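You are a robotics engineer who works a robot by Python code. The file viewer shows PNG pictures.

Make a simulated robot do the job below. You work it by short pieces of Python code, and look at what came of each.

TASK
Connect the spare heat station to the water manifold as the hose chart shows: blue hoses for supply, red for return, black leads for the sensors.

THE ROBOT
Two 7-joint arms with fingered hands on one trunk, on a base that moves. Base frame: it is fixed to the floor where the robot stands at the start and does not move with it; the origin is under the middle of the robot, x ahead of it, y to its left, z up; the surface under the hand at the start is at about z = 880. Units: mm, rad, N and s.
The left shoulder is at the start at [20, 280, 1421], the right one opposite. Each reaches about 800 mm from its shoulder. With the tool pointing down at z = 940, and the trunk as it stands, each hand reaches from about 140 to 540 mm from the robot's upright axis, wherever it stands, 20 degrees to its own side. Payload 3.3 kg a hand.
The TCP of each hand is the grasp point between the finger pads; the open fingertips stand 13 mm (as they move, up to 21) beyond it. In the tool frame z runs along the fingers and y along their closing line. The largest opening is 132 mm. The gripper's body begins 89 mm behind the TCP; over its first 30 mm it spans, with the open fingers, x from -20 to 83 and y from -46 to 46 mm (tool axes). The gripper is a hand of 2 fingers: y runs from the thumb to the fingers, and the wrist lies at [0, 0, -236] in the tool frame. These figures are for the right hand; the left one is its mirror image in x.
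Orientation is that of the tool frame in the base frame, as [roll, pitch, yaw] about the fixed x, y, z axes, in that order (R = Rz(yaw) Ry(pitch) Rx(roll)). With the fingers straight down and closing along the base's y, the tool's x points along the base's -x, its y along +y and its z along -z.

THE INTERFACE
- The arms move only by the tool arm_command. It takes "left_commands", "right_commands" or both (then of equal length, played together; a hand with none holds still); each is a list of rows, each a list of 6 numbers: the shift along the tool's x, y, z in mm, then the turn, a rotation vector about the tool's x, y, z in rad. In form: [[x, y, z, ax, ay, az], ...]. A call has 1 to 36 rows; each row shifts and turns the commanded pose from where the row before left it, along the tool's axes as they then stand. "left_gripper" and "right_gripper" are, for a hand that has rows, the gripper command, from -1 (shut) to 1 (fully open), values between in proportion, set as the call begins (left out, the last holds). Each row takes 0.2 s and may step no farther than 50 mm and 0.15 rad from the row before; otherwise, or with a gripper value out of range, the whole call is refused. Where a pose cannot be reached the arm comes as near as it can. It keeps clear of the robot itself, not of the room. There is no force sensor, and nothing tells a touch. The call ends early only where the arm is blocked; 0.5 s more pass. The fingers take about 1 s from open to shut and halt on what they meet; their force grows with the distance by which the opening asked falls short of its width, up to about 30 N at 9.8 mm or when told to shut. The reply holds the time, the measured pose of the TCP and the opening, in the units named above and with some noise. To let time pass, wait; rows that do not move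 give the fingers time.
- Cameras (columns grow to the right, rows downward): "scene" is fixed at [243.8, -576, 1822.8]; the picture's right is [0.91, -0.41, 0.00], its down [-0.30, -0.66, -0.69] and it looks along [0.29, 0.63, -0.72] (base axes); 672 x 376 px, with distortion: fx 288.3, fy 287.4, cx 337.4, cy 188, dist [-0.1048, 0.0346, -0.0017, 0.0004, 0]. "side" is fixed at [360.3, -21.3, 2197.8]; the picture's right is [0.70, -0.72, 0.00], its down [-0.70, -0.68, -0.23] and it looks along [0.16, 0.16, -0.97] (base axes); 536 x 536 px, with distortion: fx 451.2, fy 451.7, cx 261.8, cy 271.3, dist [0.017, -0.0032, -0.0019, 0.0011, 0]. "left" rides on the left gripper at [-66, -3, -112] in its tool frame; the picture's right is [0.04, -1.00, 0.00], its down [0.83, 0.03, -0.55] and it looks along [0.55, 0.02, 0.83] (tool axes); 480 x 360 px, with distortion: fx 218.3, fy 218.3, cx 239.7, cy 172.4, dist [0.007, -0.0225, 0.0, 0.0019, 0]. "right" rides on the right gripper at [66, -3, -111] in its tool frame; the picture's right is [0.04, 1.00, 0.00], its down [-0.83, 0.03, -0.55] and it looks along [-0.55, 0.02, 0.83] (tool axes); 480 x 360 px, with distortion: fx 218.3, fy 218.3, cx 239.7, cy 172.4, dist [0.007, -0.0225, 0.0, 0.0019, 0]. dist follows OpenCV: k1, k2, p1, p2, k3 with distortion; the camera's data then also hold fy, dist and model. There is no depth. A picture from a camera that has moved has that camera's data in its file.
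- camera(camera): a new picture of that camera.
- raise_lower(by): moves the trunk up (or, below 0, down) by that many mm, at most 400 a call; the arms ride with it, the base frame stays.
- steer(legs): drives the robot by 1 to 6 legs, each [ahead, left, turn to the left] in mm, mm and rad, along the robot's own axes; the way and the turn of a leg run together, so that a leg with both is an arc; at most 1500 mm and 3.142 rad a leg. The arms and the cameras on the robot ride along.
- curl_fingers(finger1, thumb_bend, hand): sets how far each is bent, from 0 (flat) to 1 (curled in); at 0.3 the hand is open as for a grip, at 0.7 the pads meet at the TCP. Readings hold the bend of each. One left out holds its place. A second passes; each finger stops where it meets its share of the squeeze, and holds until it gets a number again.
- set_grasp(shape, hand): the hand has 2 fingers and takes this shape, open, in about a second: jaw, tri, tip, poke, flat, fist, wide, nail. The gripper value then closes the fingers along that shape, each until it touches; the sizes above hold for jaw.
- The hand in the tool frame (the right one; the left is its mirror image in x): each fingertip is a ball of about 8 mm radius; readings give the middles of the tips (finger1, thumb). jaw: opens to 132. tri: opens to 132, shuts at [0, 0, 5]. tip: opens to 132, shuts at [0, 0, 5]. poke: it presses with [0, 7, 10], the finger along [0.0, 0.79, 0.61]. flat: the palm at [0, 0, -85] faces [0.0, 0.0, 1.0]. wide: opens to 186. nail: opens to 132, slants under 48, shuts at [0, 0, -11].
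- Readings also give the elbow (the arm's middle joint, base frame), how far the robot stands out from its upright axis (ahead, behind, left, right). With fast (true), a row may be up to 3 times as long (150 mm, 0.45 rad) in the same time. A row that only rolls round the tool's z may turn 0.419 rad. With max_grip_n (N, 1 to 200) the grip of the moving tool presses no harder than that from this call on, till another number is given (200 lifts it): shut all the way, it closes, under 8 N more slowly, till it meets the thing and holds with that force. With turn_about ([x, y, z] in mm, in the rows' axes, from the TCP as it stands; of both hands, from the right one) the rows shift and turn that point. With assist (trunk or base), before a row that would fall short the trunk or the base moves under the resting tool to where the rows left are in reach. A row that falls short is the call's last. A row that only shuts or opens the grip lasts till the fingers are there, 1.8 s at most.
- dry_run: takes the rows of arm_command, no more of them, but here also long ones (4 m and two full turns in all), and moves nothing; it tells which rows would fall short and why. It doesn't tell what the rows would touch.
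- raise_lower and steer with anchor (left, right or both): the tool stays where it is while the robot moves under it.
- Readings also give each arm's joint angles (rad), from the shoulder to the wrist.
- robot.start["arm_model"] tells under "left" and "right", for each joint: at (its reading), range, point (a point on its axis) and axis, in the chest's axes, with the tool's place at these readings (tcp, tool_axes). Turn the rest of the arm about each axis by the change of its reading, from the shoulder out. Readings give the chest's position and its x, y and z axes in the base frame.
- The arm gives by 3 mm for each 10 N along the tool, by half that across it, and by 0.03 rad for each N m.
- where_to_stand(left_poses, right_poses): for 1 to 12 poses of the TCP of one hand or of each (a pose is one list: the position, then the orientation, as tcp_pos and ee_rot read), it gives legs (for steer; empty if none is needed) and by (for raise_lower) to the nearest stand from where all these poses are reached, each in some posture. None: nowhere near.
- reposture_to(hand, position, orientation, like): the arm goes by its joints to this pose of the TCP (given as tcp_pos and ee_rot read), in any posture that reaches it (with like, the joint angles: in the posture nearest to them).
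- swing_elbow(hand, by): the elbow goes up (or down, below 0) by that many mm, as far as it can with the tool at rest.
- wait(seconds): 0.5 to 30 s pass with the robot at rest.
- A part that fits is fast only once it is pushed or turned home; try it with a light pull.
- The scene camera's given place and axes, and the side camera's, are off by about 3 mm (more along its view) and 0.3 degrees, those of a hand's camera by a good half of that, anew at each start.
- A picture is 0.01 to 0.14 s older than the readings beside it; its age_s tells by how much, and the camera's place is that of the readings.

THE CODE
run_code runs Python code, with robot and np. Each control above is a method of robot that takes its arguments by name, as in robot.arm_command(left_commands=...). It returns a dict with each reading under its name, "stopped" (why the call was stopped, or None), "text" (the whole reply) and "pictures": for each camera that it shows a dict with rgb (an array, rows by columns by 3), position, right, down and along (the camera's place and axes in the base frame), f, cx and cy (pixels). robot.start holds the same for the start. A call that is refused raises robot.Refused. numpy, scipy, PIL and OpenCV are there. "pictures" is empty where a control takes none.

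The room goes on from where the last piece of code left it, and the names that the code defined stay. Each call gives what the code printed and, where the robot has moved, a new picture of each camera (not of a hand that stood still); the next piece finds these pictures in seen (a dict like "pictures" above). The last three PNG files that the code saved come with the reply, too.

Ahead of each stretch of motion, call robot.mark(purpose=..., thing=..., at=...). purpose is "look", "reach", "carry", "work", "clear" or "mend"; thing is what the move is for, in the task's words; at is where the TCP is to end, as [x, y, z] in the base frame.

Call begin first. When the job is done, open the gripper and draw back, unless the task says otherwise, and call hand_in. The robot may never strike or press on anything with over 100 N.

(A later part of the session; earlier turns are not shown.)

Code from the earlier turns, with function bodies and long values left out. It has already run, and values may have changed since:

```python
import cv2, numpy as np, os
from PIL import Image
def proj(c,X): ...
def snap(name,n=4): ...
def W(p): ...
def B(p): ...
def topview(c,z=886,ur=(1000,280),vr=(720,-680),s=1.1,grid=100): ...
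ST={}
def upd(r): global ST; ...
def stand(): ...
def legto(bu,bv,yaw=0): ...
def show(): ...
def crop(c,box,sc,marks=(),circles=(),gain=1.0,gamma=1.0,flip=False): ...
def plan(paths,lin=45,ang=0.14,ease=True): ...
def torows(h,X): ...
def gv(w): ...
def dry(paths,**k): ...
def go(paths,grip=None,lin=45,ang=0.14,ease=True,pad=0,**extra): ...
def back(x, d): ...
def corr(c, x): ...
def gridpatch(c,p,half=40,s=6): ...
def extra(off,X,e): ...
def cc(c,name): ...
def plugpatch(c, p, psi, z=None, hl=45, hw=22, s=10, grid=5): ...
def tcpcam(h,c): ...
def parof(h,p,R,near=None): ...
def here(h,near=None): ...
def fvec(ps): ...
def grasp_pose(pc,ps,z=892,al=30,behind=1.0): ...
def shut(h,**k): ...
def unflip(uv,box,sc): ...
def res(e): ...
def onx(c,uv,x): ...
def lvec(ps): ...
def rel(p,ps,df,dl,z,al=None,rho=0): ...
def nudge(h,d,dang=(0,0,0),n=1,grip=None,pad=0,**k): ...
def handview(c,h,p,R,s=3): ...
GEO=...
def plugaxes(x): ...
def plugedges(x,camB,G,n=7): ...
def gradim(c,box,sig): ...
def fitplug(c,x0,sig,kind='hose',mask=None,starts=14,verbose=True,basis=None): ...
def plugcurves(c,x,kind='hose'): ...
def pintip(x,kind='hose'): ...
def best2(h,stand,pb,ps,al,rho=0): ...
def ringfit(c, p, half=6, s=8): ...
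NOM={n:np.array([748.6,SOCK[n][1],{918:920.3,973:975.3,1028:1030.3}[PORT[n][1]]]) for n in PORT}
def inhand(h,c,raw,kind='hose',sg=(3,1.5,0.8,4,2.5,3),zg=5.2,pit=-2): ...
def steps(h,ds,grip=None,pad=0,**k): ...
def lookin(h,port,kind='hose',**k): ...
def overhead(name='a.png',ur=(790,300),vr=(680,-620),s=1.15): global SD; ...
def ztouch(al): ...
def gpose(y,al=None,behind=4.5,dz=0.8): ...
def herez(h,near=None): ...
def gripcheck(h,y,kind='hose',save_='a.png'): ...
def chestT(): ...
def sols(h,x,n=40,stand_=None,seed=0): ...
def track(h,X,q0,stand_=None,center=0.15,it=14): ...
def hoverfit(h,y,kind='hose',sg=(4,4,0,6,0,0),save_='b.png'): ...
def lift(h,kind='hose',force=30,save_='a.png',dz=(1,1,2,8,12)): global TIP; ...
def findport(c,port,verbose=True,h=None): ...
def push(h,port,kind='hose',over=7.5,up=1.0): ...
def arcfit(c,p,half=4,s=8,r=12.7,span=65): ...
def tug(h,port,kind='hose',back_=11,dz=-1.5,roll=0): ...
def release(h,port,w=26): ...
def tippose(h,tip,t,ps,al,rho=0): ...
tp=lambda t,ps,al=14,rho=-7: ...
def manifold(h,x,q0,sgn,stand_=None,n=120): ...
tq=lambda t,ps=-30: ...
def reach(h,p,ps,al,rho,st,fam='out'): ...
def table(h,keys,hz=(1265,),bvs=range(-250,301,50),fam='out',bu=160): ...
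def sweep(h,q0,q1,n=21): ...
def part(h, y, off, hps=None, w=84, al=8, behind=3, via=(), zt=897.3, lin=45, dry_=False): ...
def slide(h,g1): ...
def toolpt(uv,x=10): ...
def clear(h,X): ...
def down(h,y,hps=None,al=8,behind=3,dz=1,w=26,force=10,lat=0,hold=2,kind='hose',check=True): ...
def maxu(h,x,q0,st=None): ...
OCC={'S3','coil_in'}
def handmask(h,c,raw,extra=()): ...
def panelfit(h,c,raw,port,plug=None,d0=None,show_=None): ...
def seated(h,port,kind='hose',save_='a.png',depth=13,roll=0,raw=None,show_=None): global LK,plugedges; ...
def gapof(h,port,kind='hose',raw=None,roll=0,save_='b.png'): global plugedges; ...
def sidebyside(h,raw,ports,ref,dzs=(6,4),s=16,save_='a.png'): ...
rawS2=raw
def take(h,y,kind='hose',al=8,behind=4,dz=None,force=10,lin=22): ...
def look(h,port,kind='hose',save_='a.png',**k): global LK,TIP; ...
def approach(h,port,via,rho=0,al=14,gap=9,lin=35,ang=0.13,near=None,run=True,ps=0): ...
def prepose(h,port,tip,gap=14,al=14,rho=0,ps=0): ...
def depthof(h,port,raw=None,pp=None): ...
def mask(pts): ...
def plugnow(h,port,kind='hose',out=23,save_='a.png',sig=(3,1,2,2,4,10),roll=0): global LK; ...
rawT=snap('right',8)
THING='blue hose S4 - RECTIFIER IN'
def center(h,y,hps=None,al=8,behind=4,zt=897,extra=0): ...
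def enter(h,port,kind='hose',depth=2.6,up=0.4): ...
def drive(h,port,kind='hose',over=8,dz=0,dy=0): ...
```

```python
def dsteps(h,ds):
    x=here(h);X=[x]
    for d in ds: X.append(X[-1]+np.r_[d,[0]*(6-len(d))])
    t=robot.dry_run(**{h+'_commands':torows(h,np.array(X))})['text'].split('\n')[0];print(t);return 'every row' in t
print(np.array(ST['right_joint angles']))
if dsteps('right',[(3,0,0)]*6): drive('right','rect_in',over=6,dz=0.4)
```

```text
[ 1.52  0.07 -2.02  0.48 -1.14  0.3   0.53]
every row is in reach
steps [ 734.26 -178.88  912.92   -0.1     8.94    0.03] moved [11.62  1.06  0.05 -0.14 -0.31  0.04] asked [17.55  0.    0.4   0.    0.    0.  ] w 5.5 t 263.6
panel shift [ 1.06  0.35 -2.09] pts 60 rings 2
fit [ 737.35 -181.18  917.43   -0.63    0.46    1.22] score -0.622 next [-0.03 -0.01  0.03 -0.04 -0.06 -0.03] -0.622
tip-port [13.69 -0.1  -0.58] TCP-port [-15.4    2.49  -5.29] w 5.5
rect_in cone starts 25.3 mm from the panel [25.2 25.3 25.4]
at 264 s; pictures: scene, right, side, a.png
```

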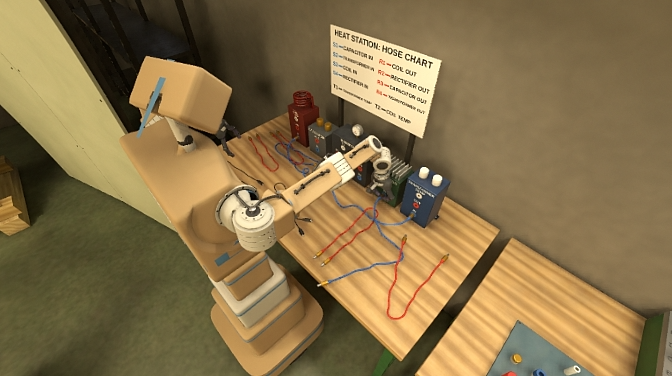

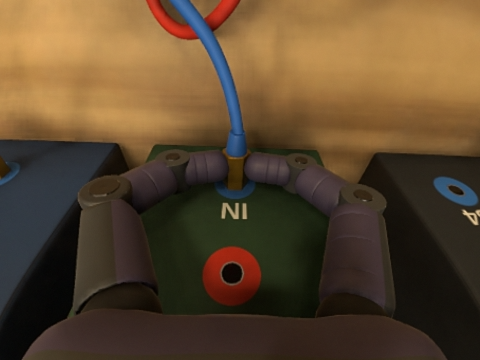

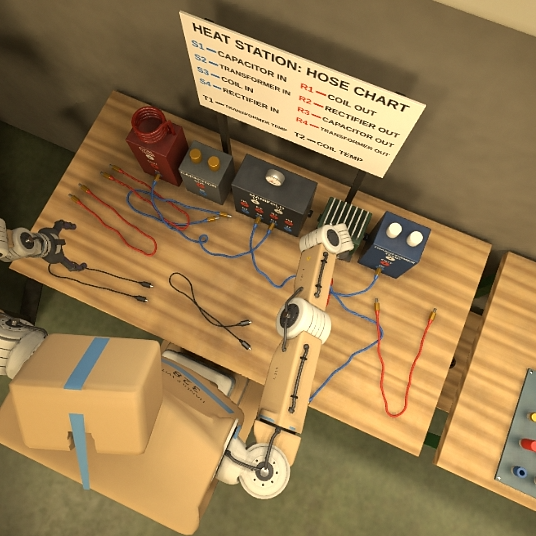

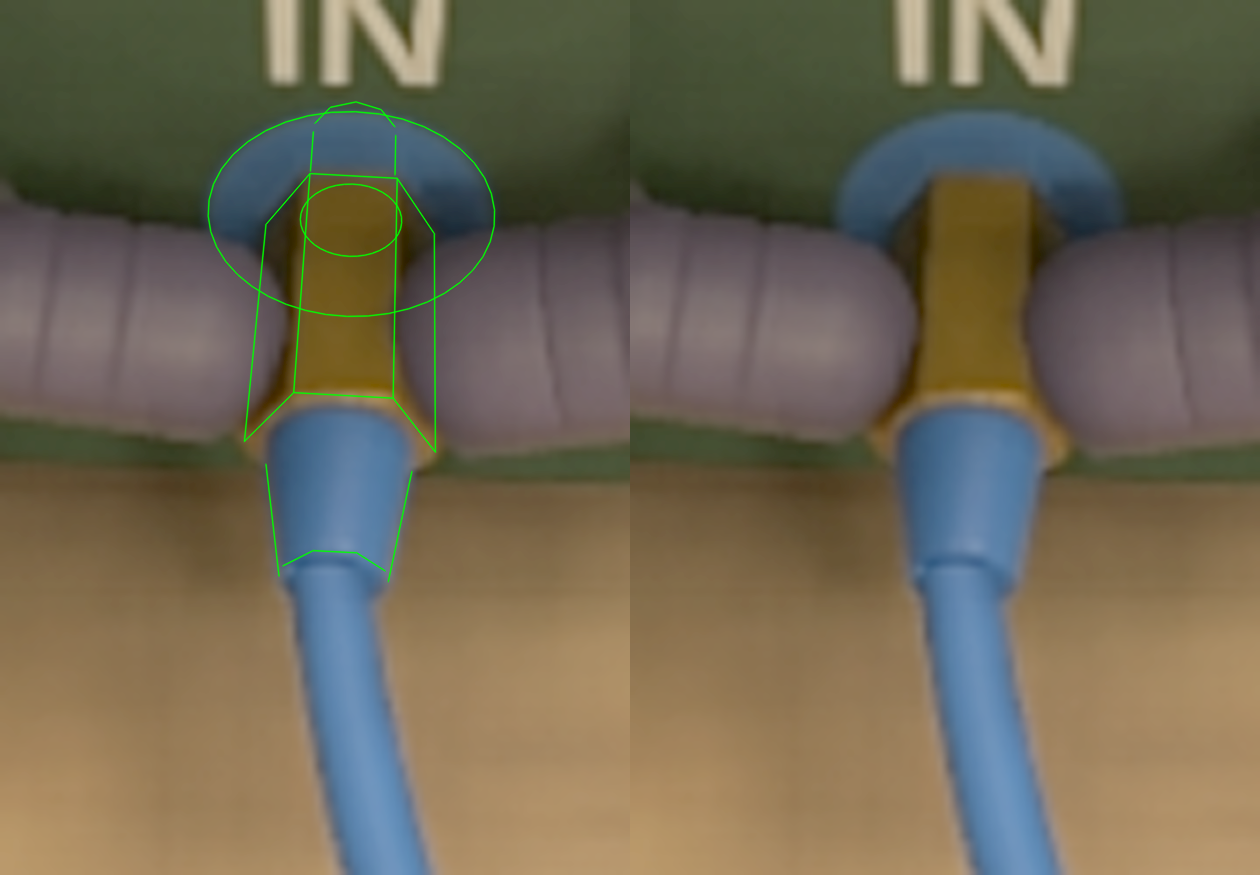

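```python
if dsteps('right',[(1.5,0,-.4)]*2):
    steps('right',[(1.5,0,-.4)]*2);print(ST['chest position'],np.array(ST['right_joint angles']))
    plugnow('right','rect_in',out=13,sig=(2.5,.6,.6,1.5,1.5,8));depthof('right','rect_in',pp=LK['pp'])
```

```text
every row is in reach
steps [ 735.79 -178.99  913.31   -0.34    8.94   -0.06] moved [ 1.53 -0.11  0.39 -0.24 -0.01 -0.09] asked [ 3.   0.  -0.8  0.   0.   0. ] w 6.0 t 264.4
[125.5, 114.3, 1277.1] [ 1.53 -0.06 -2.52  0.36 -0.89  0.73  0.8 ]
panel shift [ 1.61 -0.04 -1.24] pts 59 rings 2
fit [ 737.94 -181.26  918.15    0.51    0.22    2.01] score -0.618 next [ 0.09 -0.21  0.02 -0.69  0.15 -1.43] -0.616
tip-port [13.73  0.73 -0.8 ] TCP-port [-14.42   2.76  -5.75] w 6.0
rect_in cone starts 25.3 mm from the panel [25.2 25.3 25.3]
at 264 s; pictures: scene, side, a.png
```

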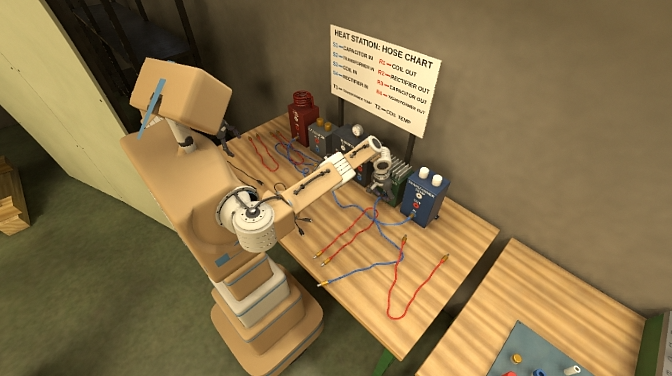

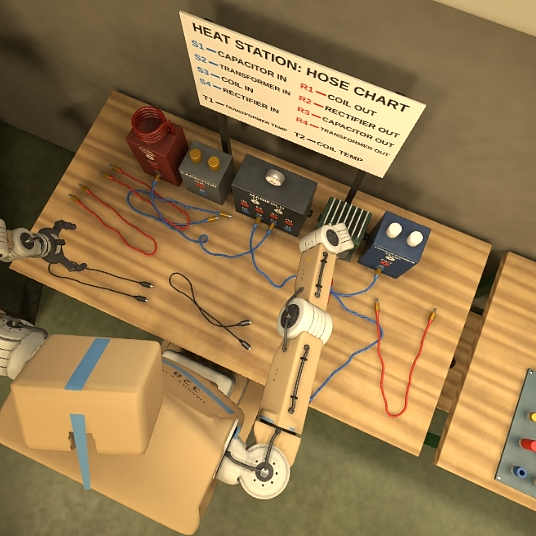

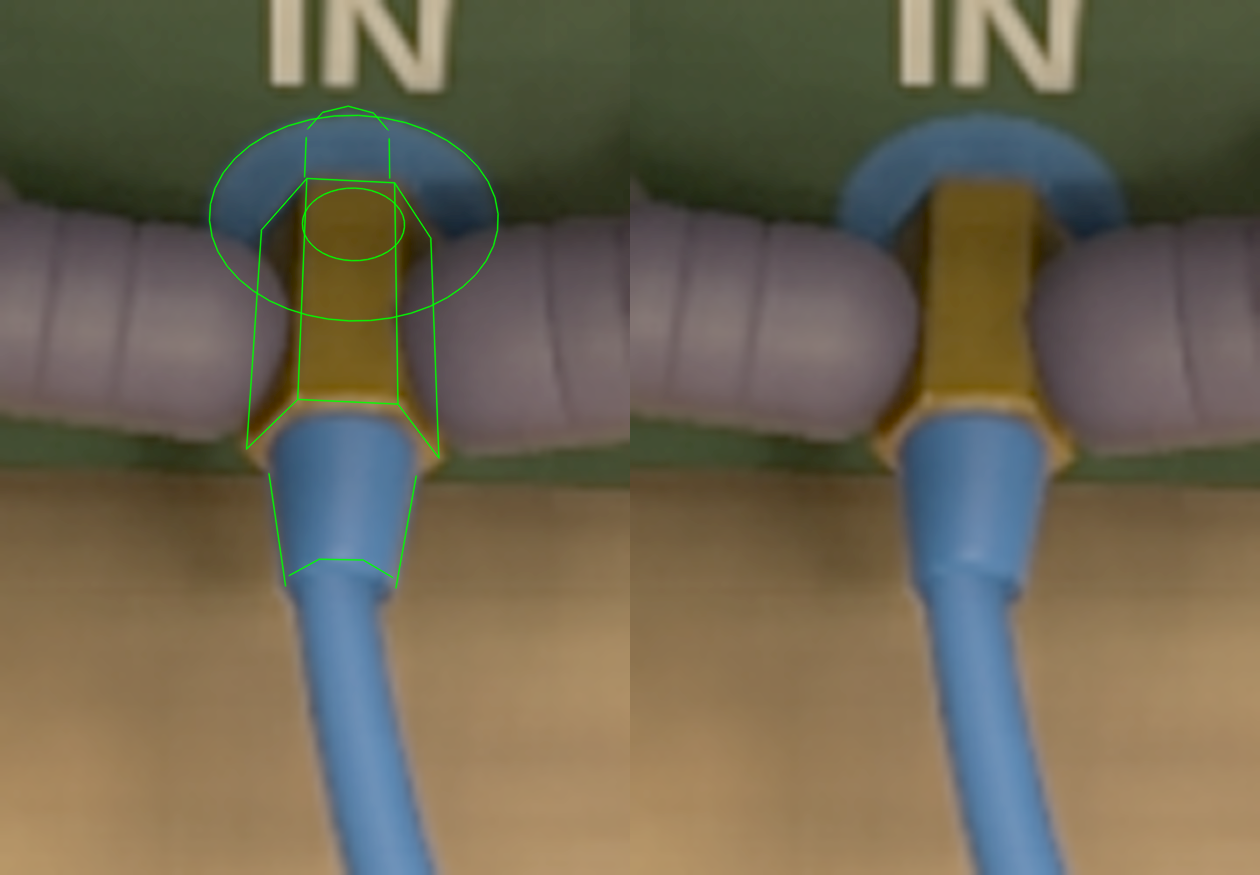

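```python
def finish(h,port,kind='hose',back_=13,dy=0,up=22,pic=True):
    OCC.add(port)
    robot.mark(purpose='work',thing='light pull on the plug in '+port,at=W(here(h)[:3]-[4,0,0]).tolist())
    steps(h,[(-back_/3,0,-.5),(-back_/3,0,-.5),(-back_/3,0,0)],max_grip_n=5)
    robot.mark(purpose='clear',thing='plug in '+port,at=W(here(h)[:3]+[-24,dy,up]).tolist())
    steps(h,[(0,0,0),(-4,dy*.35,up*.33),(-10,dy*.4,up*.4),(-10,dy*.25,up*.27)],grip=gv(26))
    RAW[port]=snap(h,8)
    if kind=='hose': depthof(h,port,RAW[port])
    sidebyside(h,RAW[port],[port],port)
RAW={'S2':rawS2,'tr_in':rawT}
finish('right','rect_in',back_=14)
overhead('b.png',(790,300),(250,-620),1.6)
```

```text
steps [ 732.34 -179.35  913.73    0.04    9.78   -0.08] moved [-3.45 -0.36  0.42  0.38  0.84 -0.02] asked [-14.   0.  -1.   0.   0.   0.] w 7.7 t 265.4
steps [ 703.92 -180.11  934.88    0.04    9.54   -0.16] moved [-28.42  -0.76  21.15  -0.01  -0.23  -0.08] asked [-24.   0.  22.   0.   0.   0.] w 25.9 t 268.2
panel shift [ 1.01  0.97 -1.71] pts 81 rings 2
rect_in cone starts 25.7 mm from the panel [25.8 25.7 25.5]
panel shift [ 1.01  0.97 -1.71] pts 81 rings 2
at 268 s; pictures: scene, right, side, a.png, b.png
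```

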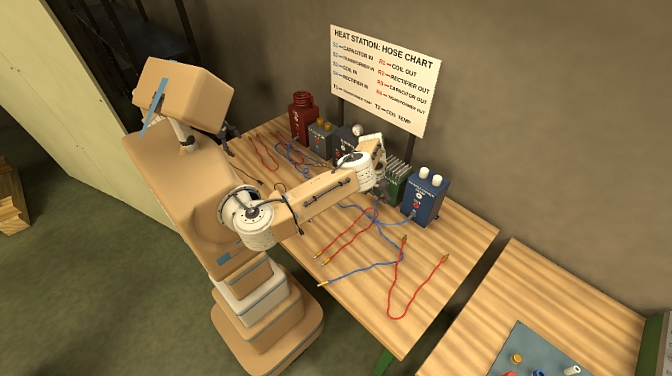

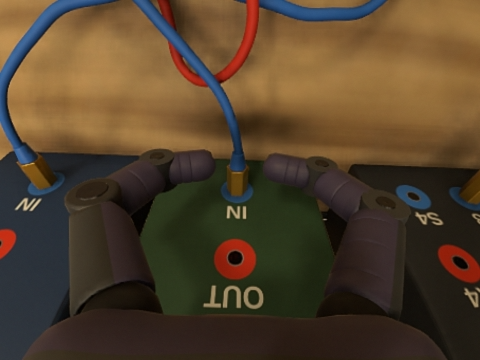

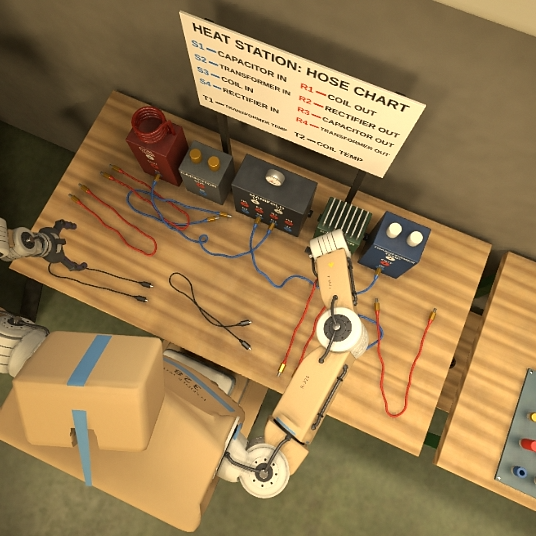

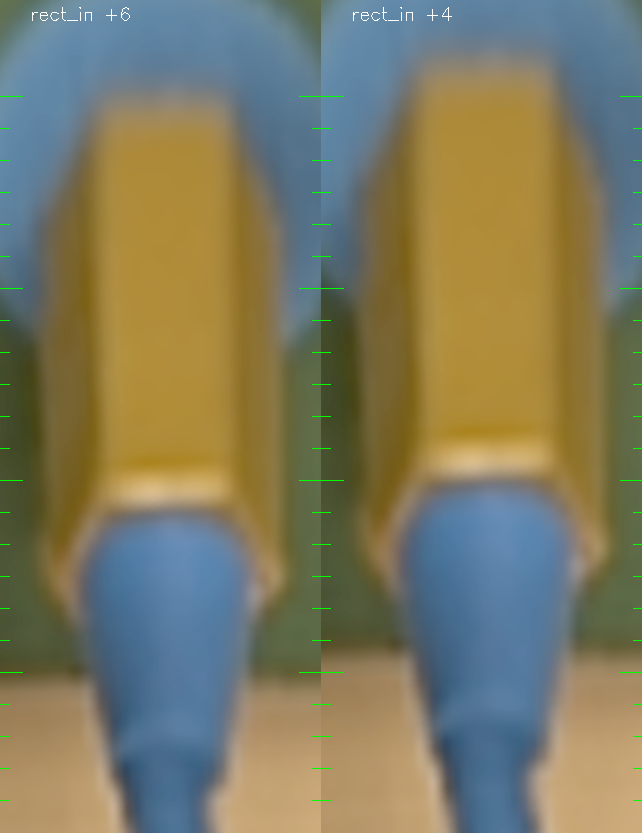

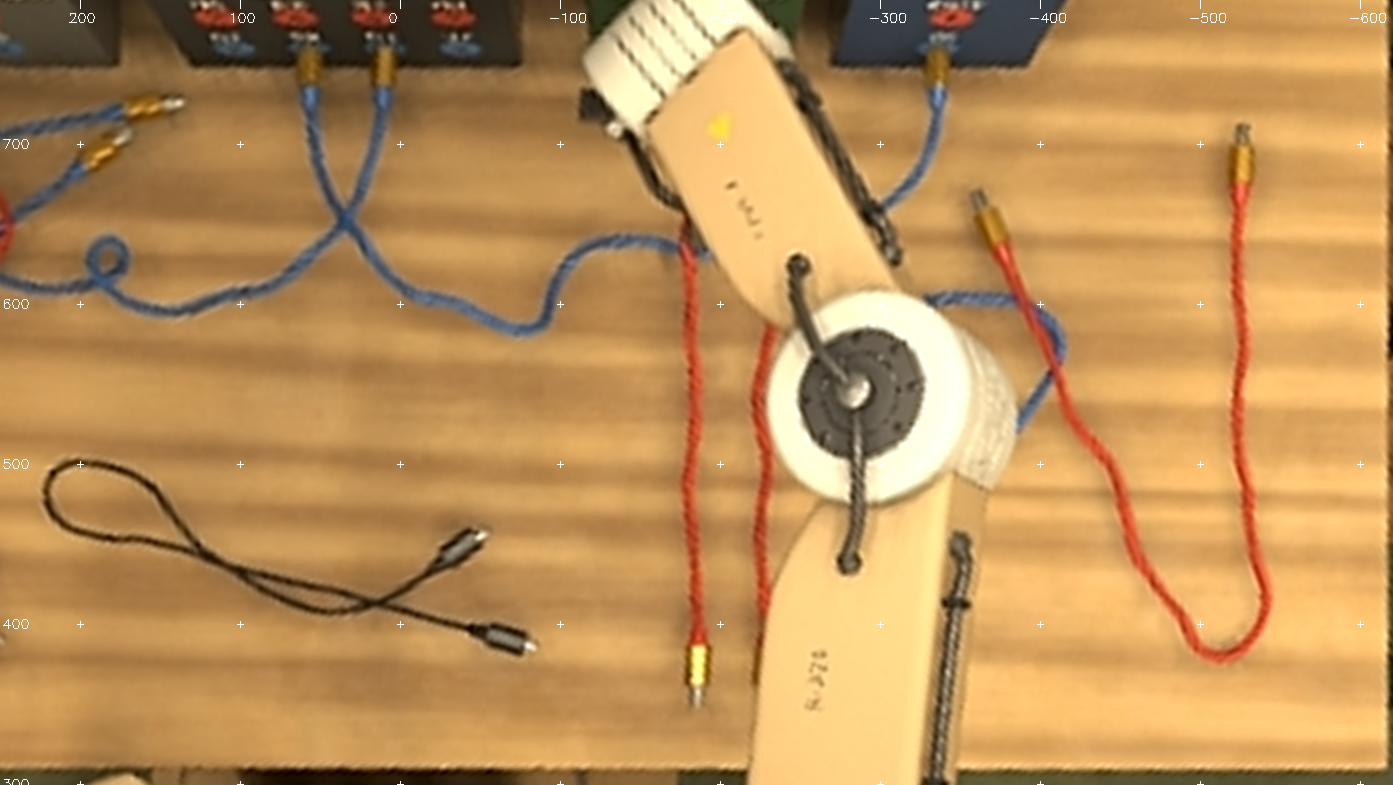

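```python
def regrip(h,port,kind='hose',at=17.5,al=14,rho=0,raw=None,via=True):
    raw=raw or snap(h,4);c=cc(raw,h);pp=panelfit(h,c,raw,port,(NOM[port]-[5,0,1],NOM[port]-[45,0,1],8));x0=here(h)
    g=tippose(h,pp-[at,0,0],[0,-0.8,-11.6],0,al,rho)
    robot.mark(purpose='mend',thing='press the plug in '+port+' fully home',at=W(g[:3]).tolist())
    go({h:[x0,back(g,10),g] if via else [x0,g]},lin=14)
    c=cc(snap(h,3),h);raw=snap(h,3);pp=panelfit(h,cc(raw,h),raw,port,(NOM[port]-[5,0,1],NOM[port]-[45,0,1],8));p,R=tcpcam(h,raw)
    e=B(p+R@np.array([0,-.8,-11.6]))-(pp-[at,0,0]);print('tips off target',e);return e
e=regrip('right','rect_in',raw=RAW['rect_in'])
if np.abs(e[1:]).max()>1.3: nudge('right',-e*[0,1,1])
shut('right',max_grip_n=30)
depthof('right','rect_in',snap('right',6))
if dsteps('right',[(3,0,0)]*3):
    steps('right',[(3,0,0),(3,0,0),(2.5,0,0)]);print(ST['chest position'])
    plugnow('right','rect_in',out=12.5,sig=(2,.6,.6,1.5,1.5,25));depthof('right','rect_in',pp=LK['pp'])
```

```text
panel shift [ 1.01  0.97 -1.71] pts 81 rings 2
right 4 rows -> [ 734.68 -179.73  906.1    -0.08   14.04    0.2 ] err [-0.24  0.22 -1.23 -0.08  0.04  0.2 ] w 25.9 q [ 1.57  0.17 -2.08  0.73 -1.    0.21  0.7 ]
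panel shift [-0.19  0.34 -1.36] pts 63 rings 2
tips off target [ 0.18  0.77 -0.69]
shut w 6.1 [[0.3, 8.5, -11.4], [-1.0, -13.8, -11.6]] t 271.6
panel shift [ 1.32 -0.52 -0.8 ] pts 54 rings 2
rect_in cone starts 22.7 mm from the panel [22.8 22.8 22.5]
every row is in reach
steps [ 737.55 -180.31  904.52   -0.1    13.57    0.18] moved [ 1.51  0.13 -1.74 -0.15 -0.33 -0.17] asked [8.5 0.  0.  0.  0.  0. ] w 5.3 t 272.7
[128.1, 115.3, 1275.8]
panel shift [-0.25 -0.41 -1.08] pts 52 rings 2
fit [ 737.27 -182.33  918.48    1.65    2.38    1.71] score -0.584 next [ 0.02  0.06  0.02 -0.07  0.11  0.61] -0.584
tip-port [14.89  0.54  0.33] TCP-port [-10.79   1.82 -14.7 ] w 5.3
rect_in cone starts 22.5 mm from the panel [22.7 22.6 22.3]
at 273 s; pictures: scene, right, side, a.png
```

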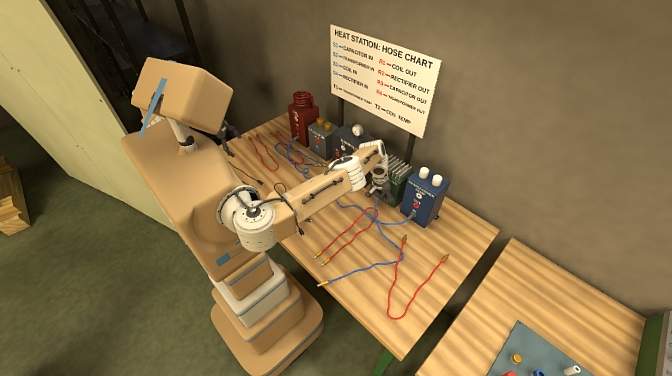

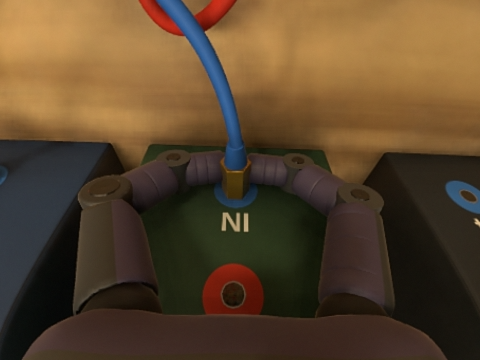

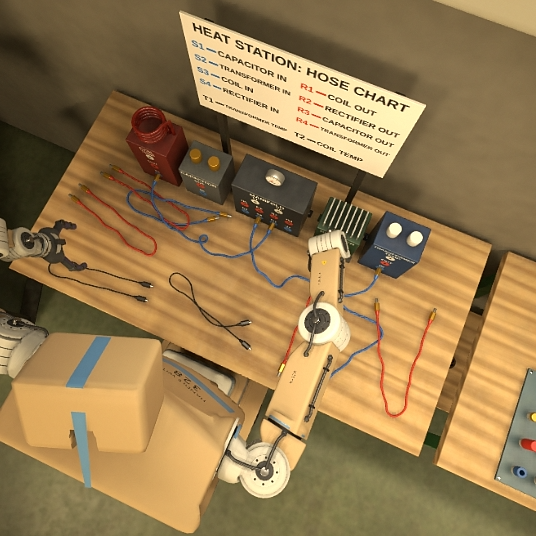

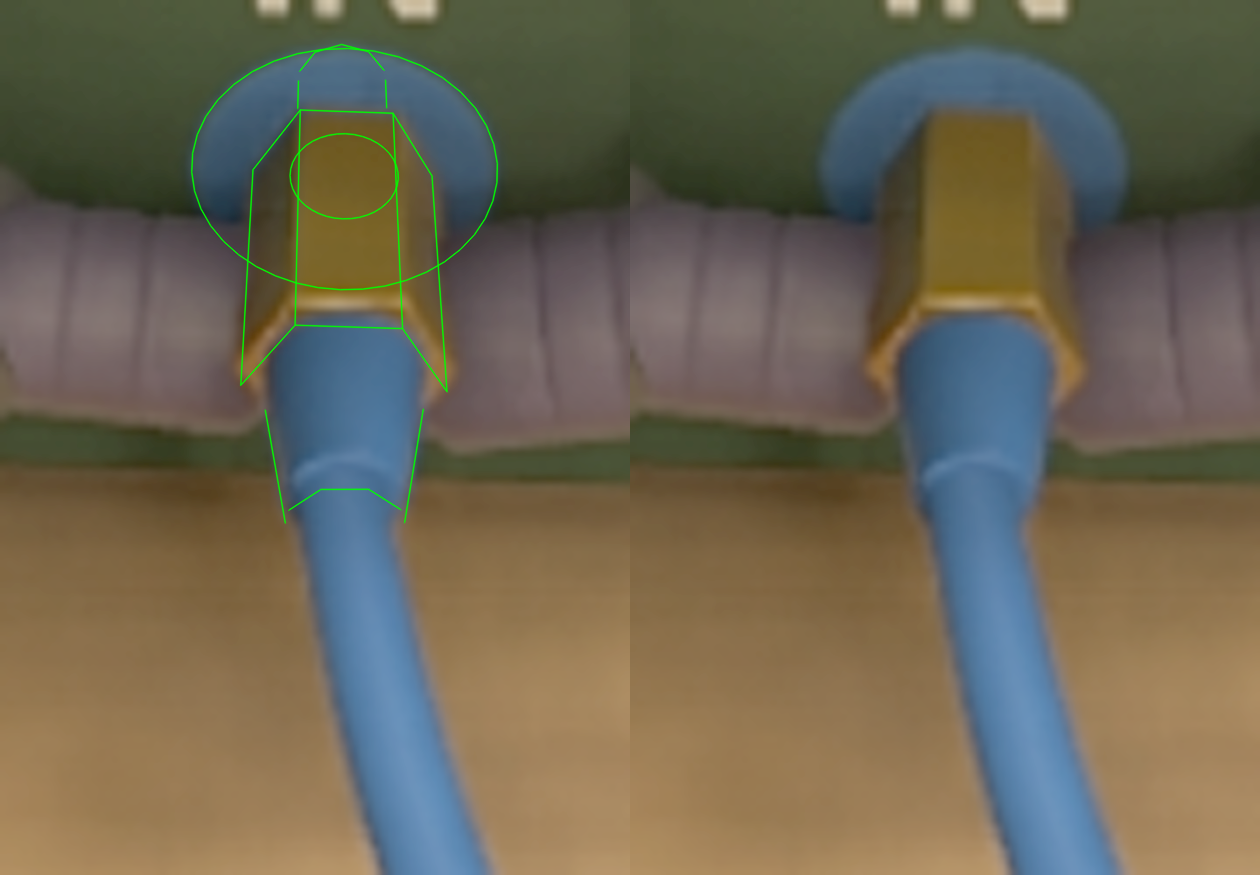

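```python
robot.mark(purpose='clear',thing='plug in rect_in',at=W(here('right')[:3]+[-24,0,26]).tolist())
steps('right',[(-6,0,0),(-2,0,0),(-3,0,8),(-8,0,11),(-10,0,8)],grip=gv(26),max_grip_n=10)
depthof('right','rect_in',snap('right',8))
SC=cc(snap('scene',8),'scene');Image.fromarray(topview(SC,886,(790,300),(100,-620),1.9)).save('a.png')
```

```text
steps [ 714.01 -180.08  934.93   -0.1    13.89    0.13] moved [-23.55   0.23  30.4    0.01   0.32  -0.04] asked [-29.   0.  27.   0.   0.   0.] w 27.9 t 274.6
panel shift [ 0.69  0.05 -1.31] pts 81 rings 2
rect_in cone starts 23.5 mm from the panel [23.6 23.4 23.4]
at 275 s; pictures: scene, right, side, a.png
```

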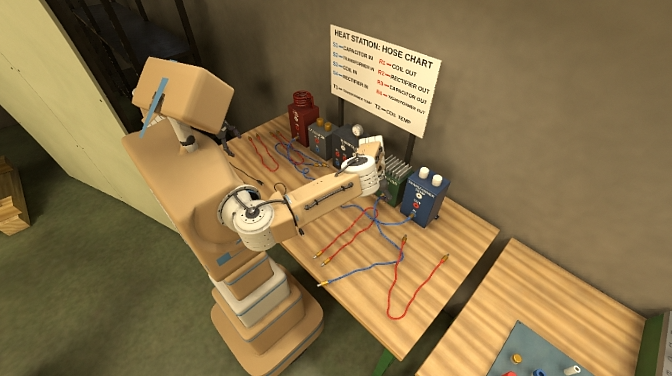

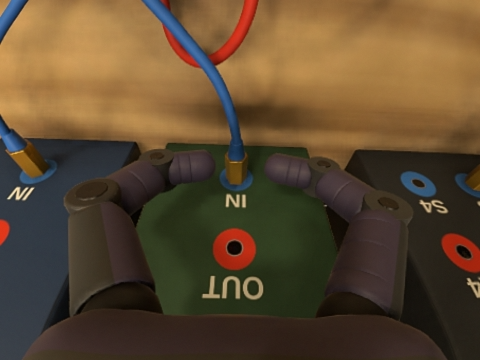

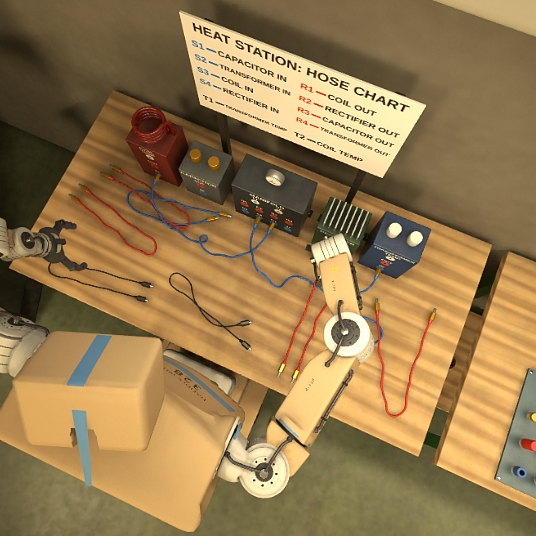

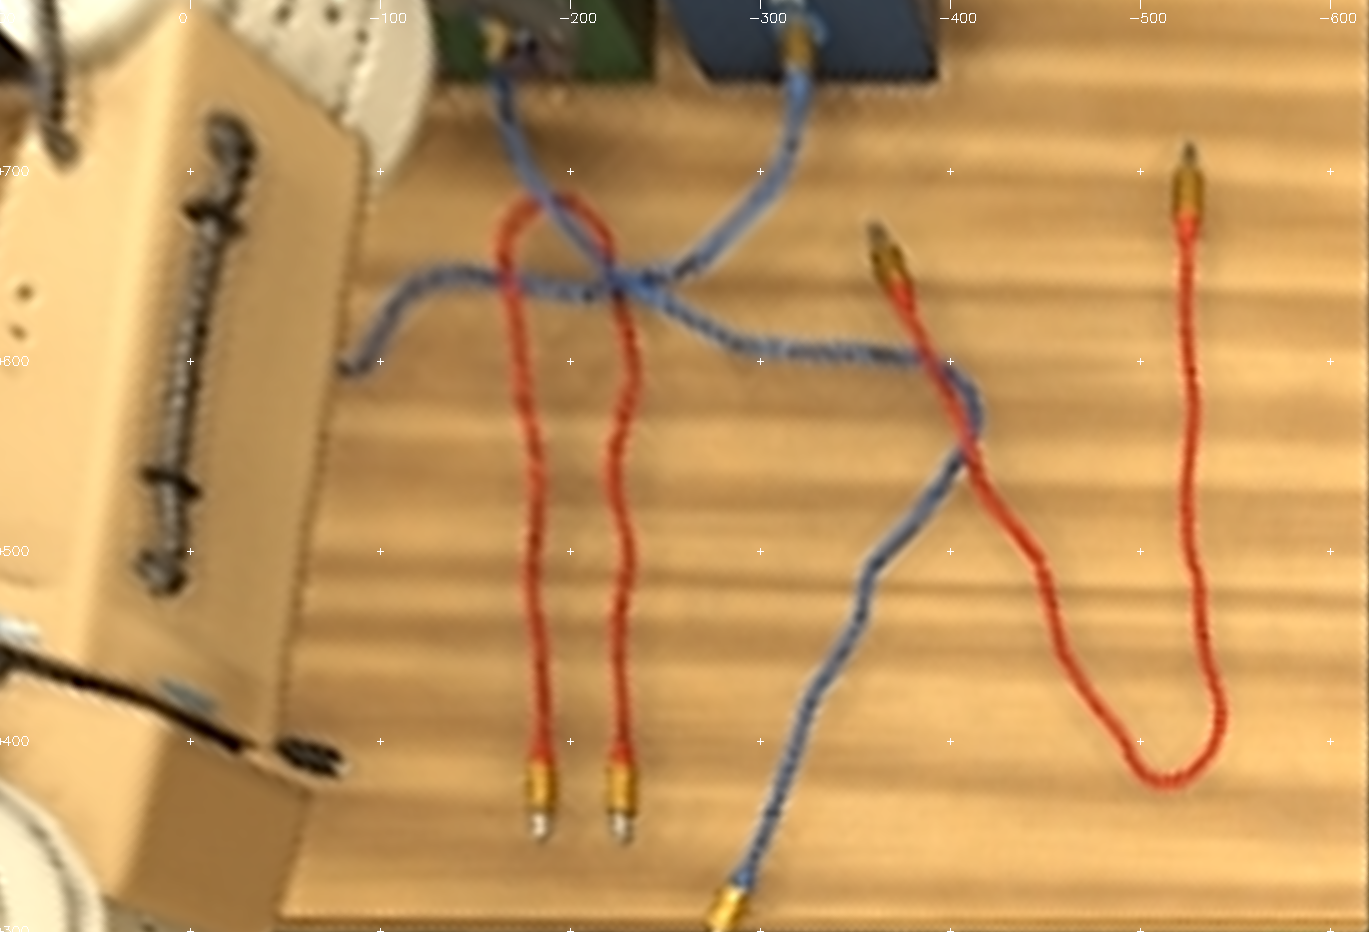

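```python
yB=fitplug(SC,[312,-281,887,152,0,0],(4,4,0,6,0,0))
u,v=proj(SC,W(yB[:3])).astype(int);Image.fromarray(crop(SC,(u-30,v-22,u+40,v+22),12,[],plugcurves(SC,yB)+[W(np.array([[313,-200,880.3],[313,-360,880.3]]))],gamma=0.9)).save('a.png')
keys={'pick8':([yB[0]+3,yB[1],878],yB[3],8,0),'pick0':([yB[0]+3,yB[1],878],yB[3],0,0),'hover':([yB[0]+3,yB[1],930],yB[3],4,0),'S4':([747,-41,914],0,13,16)}
table('right',keys,(1275,1320),range(60,261,50))
for st in[(156,60,1275,0),(156,160,1275,0)]: print(reach('right',*keys['pick8'],st))
```

```text
fit [ 309.46 -284.68  887.    152.93    0.      0.  ] score -0.813 next [0.06 0.02 0.   0.12 0.   0.  ] -0.813
chest 1275        60   110   160   210   260
pick8          0.03  0.13  0.24  0.29  0.32
pick0             -  0.01  0.14  0.29  0.47
hover             -     -  0.07  0.24  0.32
S4             0.28  0.43  0.47  0.47  0.43
chest 1320        60   110   160   210   260
pick8          0.19  0.28  0.39  0.45  0.47
pick0          0.09  0.16  0.27  0.41  0.50
hover             -  0.05  0.18  0.34  0.41
S4             0.04  0.32  0.38  0.38  0.29
(array([ 1.3 ,  1.23, -1.84,  2.47, -1.29, -0.32, -1.49]), np.float64(1.611775520873228e-13), np.float64(0.04731623557090581))
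(array([ 1.  ,  1.57, -1.5 ,  2.24, -1.24, -0.17, -2.05]), np.float64(3.6631178891540196e-13), np.float64(0.2284629548435142))
at 275 s; pictures: a.png
```

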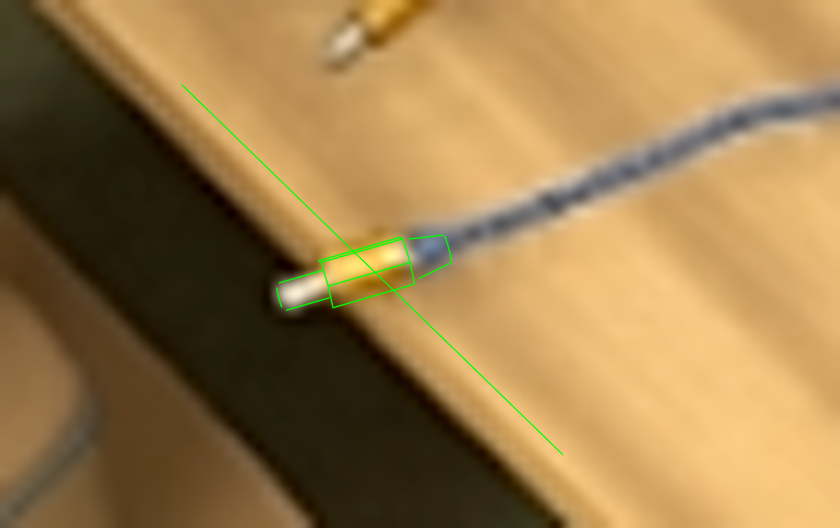

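```python
x0=here('right');hv=np.array([314,-287-130,938,153,8,0.])
path=[x0,x0+[-40,-10,45,10,-2,0],[430,-390,985,110,8,0],hv]
robot.mark(purpose='reach',thing=THING,at=W([312,-285,880]).tolist())
r=dry({'right':path})
if 'every row' in r['text']:
    go({'right':path});upd(robot.steer(legs=[legto(160,190)]));show()
    y=hoverfit('right',yB,sg=(4,4,1,6,3,20),save_='a.png')
```

```text
21 rows: right hand would fall short: row 18, 19, 20, 21 (row 18: joint 3, 5 at its end (1 is at the shoulder); short by 18.0 mm and 0.087 rad; another posture of the arm reaches the last pose; with assist the robot looks for a place from which the rows are in reach)
right fingertips at the last pose, as now bent (base frame): [[438.0, -306.0, 948.0], [443.0, -263.0, 949.0]]
at 275 s; pictures: scene, side
```

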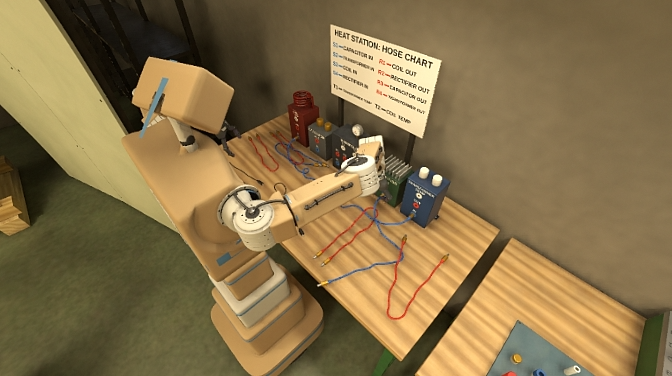

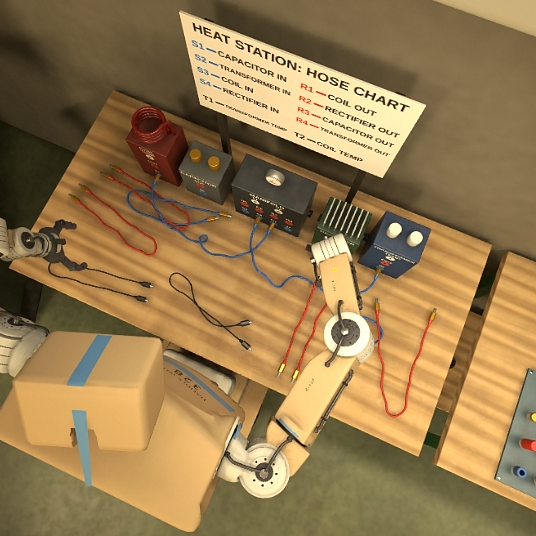

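```python
for bv,z,al in[(190,915,10),(230,925,10),(260,925,10),(230,915,12)]:
    hv=np.array([314,-287-(bv-60),z,153,al,0.]);path=[x0,x0+[-40,-10,45,10,-2,0],[470,hv[1],975,100,8,0],hv+[25,0,15,-8,0,0],hv]
    X=plan({'right':path})['right'];X=np.vstack([X,np.r_[hv[:2],895,hv[3:]],np.r_[hv[:2],878,hv[3:]]])
    print(bv,z,al,len(X),robot.dry_run(right_commands=torows('right',X))['text'].split('\n')[0])
```

```text
190 915 10 24 right hand would fall short: row 19, 20, 21 (row 19: joint 3, 5 at its end (1 is at the shoulder); short by 23.0 mm and 0.122 rad; another posture of the arm reaches the last pose; with assist the robot looks for a place from which the rows are in reach)
230 925 10 24 right hand would fall short: row 18, 19, 20, 21 (row 18: joint 3, 5 at its end (1 is at the shoulder); short by 26.0 mm and 0.14 rad; another posture of the arm reaches the last pose; with assist the robot looks for a place from which the rows are in reach)
260 925 10 24 right hand would fall short: row 17, 18, 19, 20, 21 (row 17: joint 3, 5 at its end (1 is at the shoulder); short by 6.0 mm and 0.035 rad; another posture of the arm reaches the last pose; with assist the robot looks for a place from which the rows are in reach)
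230 915 12 24 right hand would fall short: row 18, 19, 20, 21 (row 18: joint 3, 5 at its end (1 is at the shoulder); short by 14.0 mm and 0.07 rad; another posture of the arm reaches the last pose; with assist the robot looks for a place from which the rows are in reach)
at 275 s; pictures: scene, side
```

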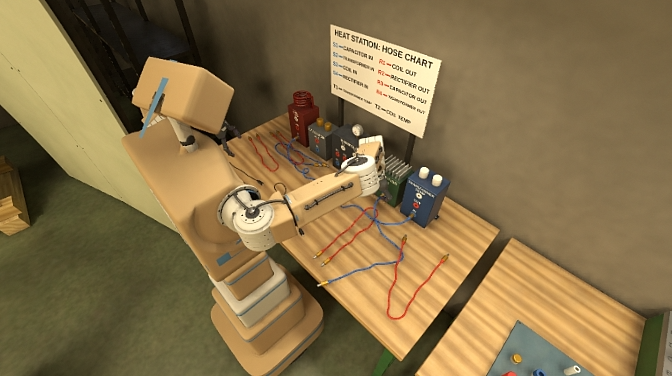

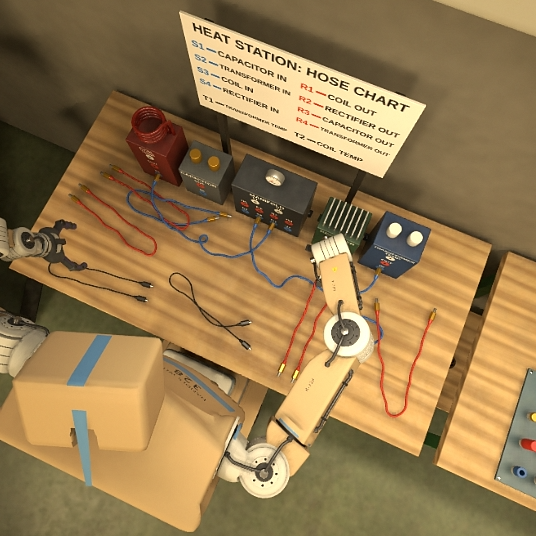

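```python
s=stand()
for bu,bv,z,al in[(100,110,925,8),(70,110,925,8),(100,60,925,8),(70,60,925,8)]:
    hv=np.array([314+s[0]-bu,-287-(bv-s[1]),z,153,al,0.]);path=[x0,x0+[-40,-10,45,10,-2,0],[500,hv[1],975,100,8,0],hv+[25,0,15,-8,0,0],hv]
    X=plan({'right':path})['right'];X=np.vstack([X,np.r_[hv[:2],895,hv[3:]],np.r_[hv[:2],878,hv[3:]],np.r_[hv[:2],905,hv[3:]]])
    print(bu,bv,z,al,len(X),robot.dry_run(right_commands=torows('right',X))['text'].split('\n')[0])
```

```text
100 110 925 8 25 every row is in reach
70 110 925 8 25 every row is in reach
100 60 925 8 25 every row is in reach
70 60 925 8 25 every row is in reach
at 275 s; pictures: scene, side
```

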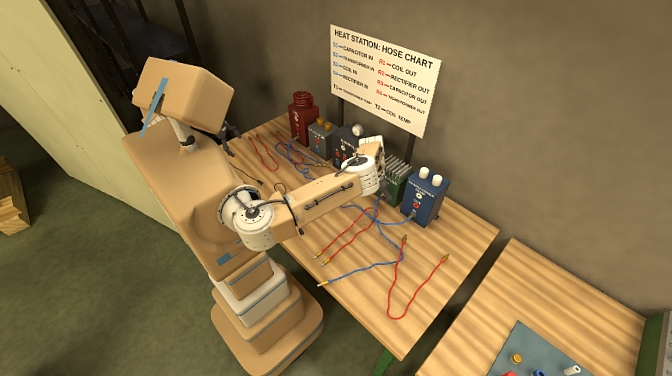

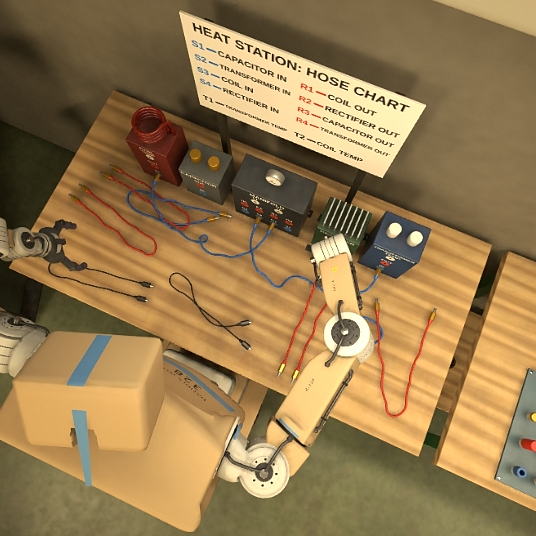

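```python
bu,bv=95,80
hv=np.array([314+s[0]-bu,-287-(bv-s[1]),925,153,8,0.]);path=[x0,x0+[-40,-10,45,10,-2,0],[500,hv[1],975,100,8,0],hv+[25,0,15,-8,0,0],hv]
robot.mark(purpose='reach',thing=THING,at=W([312,-285,880]).tolist())
go({'right':path});upd(robot.steer(legs=[legto(bu,bv)]));show()
y=hoverfit('right',yB,sg=(4,4,0,6,2,20),save_='a.png')
```

```text
right 21 rows -> [ 375.14 -309.04  923.2   153.06    7.91   -0.15] err [-0.01 -1.82 -1.8   0.06 -0.09 -0.15] w 27.9 q [ 1.86  1.22 -2.2   2.3  -1.24 -0.03 -1.64]
t 281.4 stand [94.65 85.8   0.01] chest [64.1, 113.7, 1279.3]
left [382.67 486.42 991.8  -50.06  14.87  11.78] w 93.3 q [ 0.46  1.53 -0.38  2.47 -1.38 -0.18 -0.01] tips [[0.0, 55.6, 5.2], [0.5, -55.5, 5.0]]
right [ 313.8  -289.58  923.4   153.06    7.91   -0.15] w 27.9 q [ 1.86  1.22 -2.2   2.3  -1.24 -0.03 -1.64] tips [[0.5, 22.0, -11.2], [0.7, -21.2, -11.8]]
fit [ 311.93 -284.6   887.    155.66   -0.31   -1.35] score -0.725 next [ 0.01  0.01  0.   -0.06 -0.33 -0.59] -0.725
at 281 s; pictures: scene, right, left, side, a.png
```

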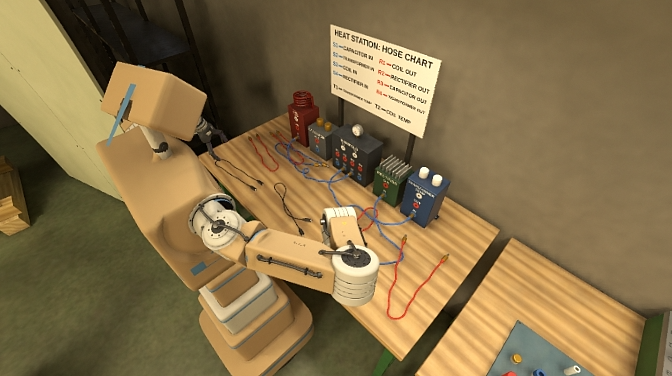

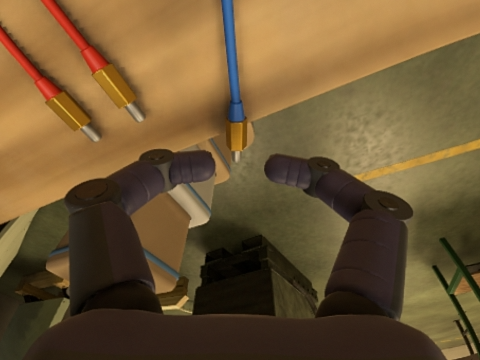

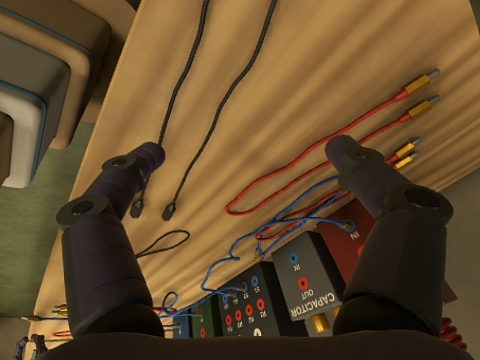

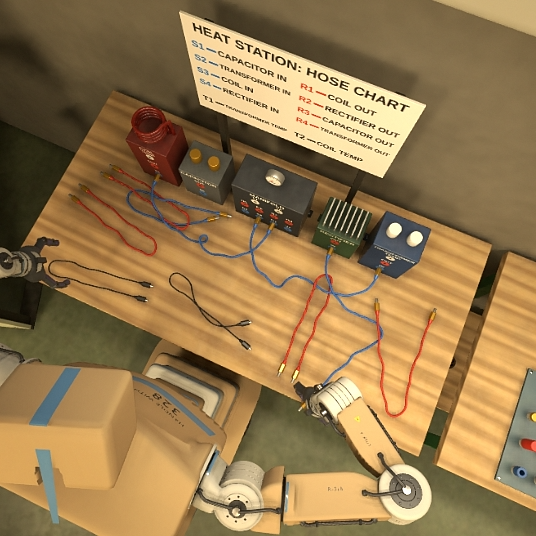

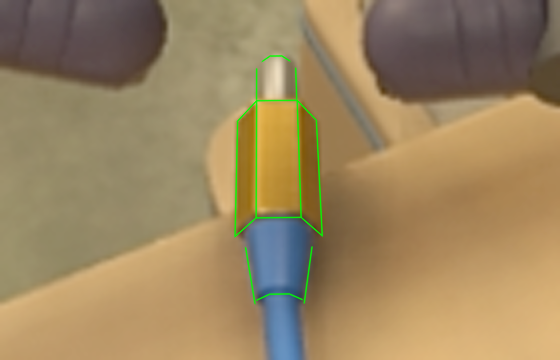

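```python
take('right',y,dz=0.3,lin=18)
robot.mark(purpose='carry',thing=THING,at=W([712,-41,912]).tolist())
lift('right')
```

```text
right 4 rows -> [ 313.93 -286.01  877.6   155.25    8.14   -0.03] err [ 0.29  0.46  0.28 -0.4   0.14 -0.03] w 24.4 q [ 1.7   1.16 -2.2   2.21 -1.13 -0.13 -1.73]
shut w 13.1 [[0.0, 12.1, -12.2], [0.5, -14.8, -12.1]] t 284.8
steps [ 310.81 -286.33  902.66  155.23    8.13   -0.06] moved [-2.42 -0.33 24.37 -0.08 -0.02 -0.03] asked [ 0.  0. 24.  0.  0.  0.] w 8.5 t 286.3
fit [ 308.67 -284.55  908.89  156.18    4.44   -2.02] score -0.750 next [ 0.03 -0.05 -0.26  0.02  2.17 -0.04] -0.748
 in hand (fwd,left,up) [ 3.55 -0.72  5.78] yaw/pitch/roll [ 0.95 -3.69 -1.83] tip [29.49 -0.29  4.11]
[[0.6, 11.3, -11.1], [-0.3, -13.0, -11.1]]
at 286 s; pictures: scene, right, side, a.png
```

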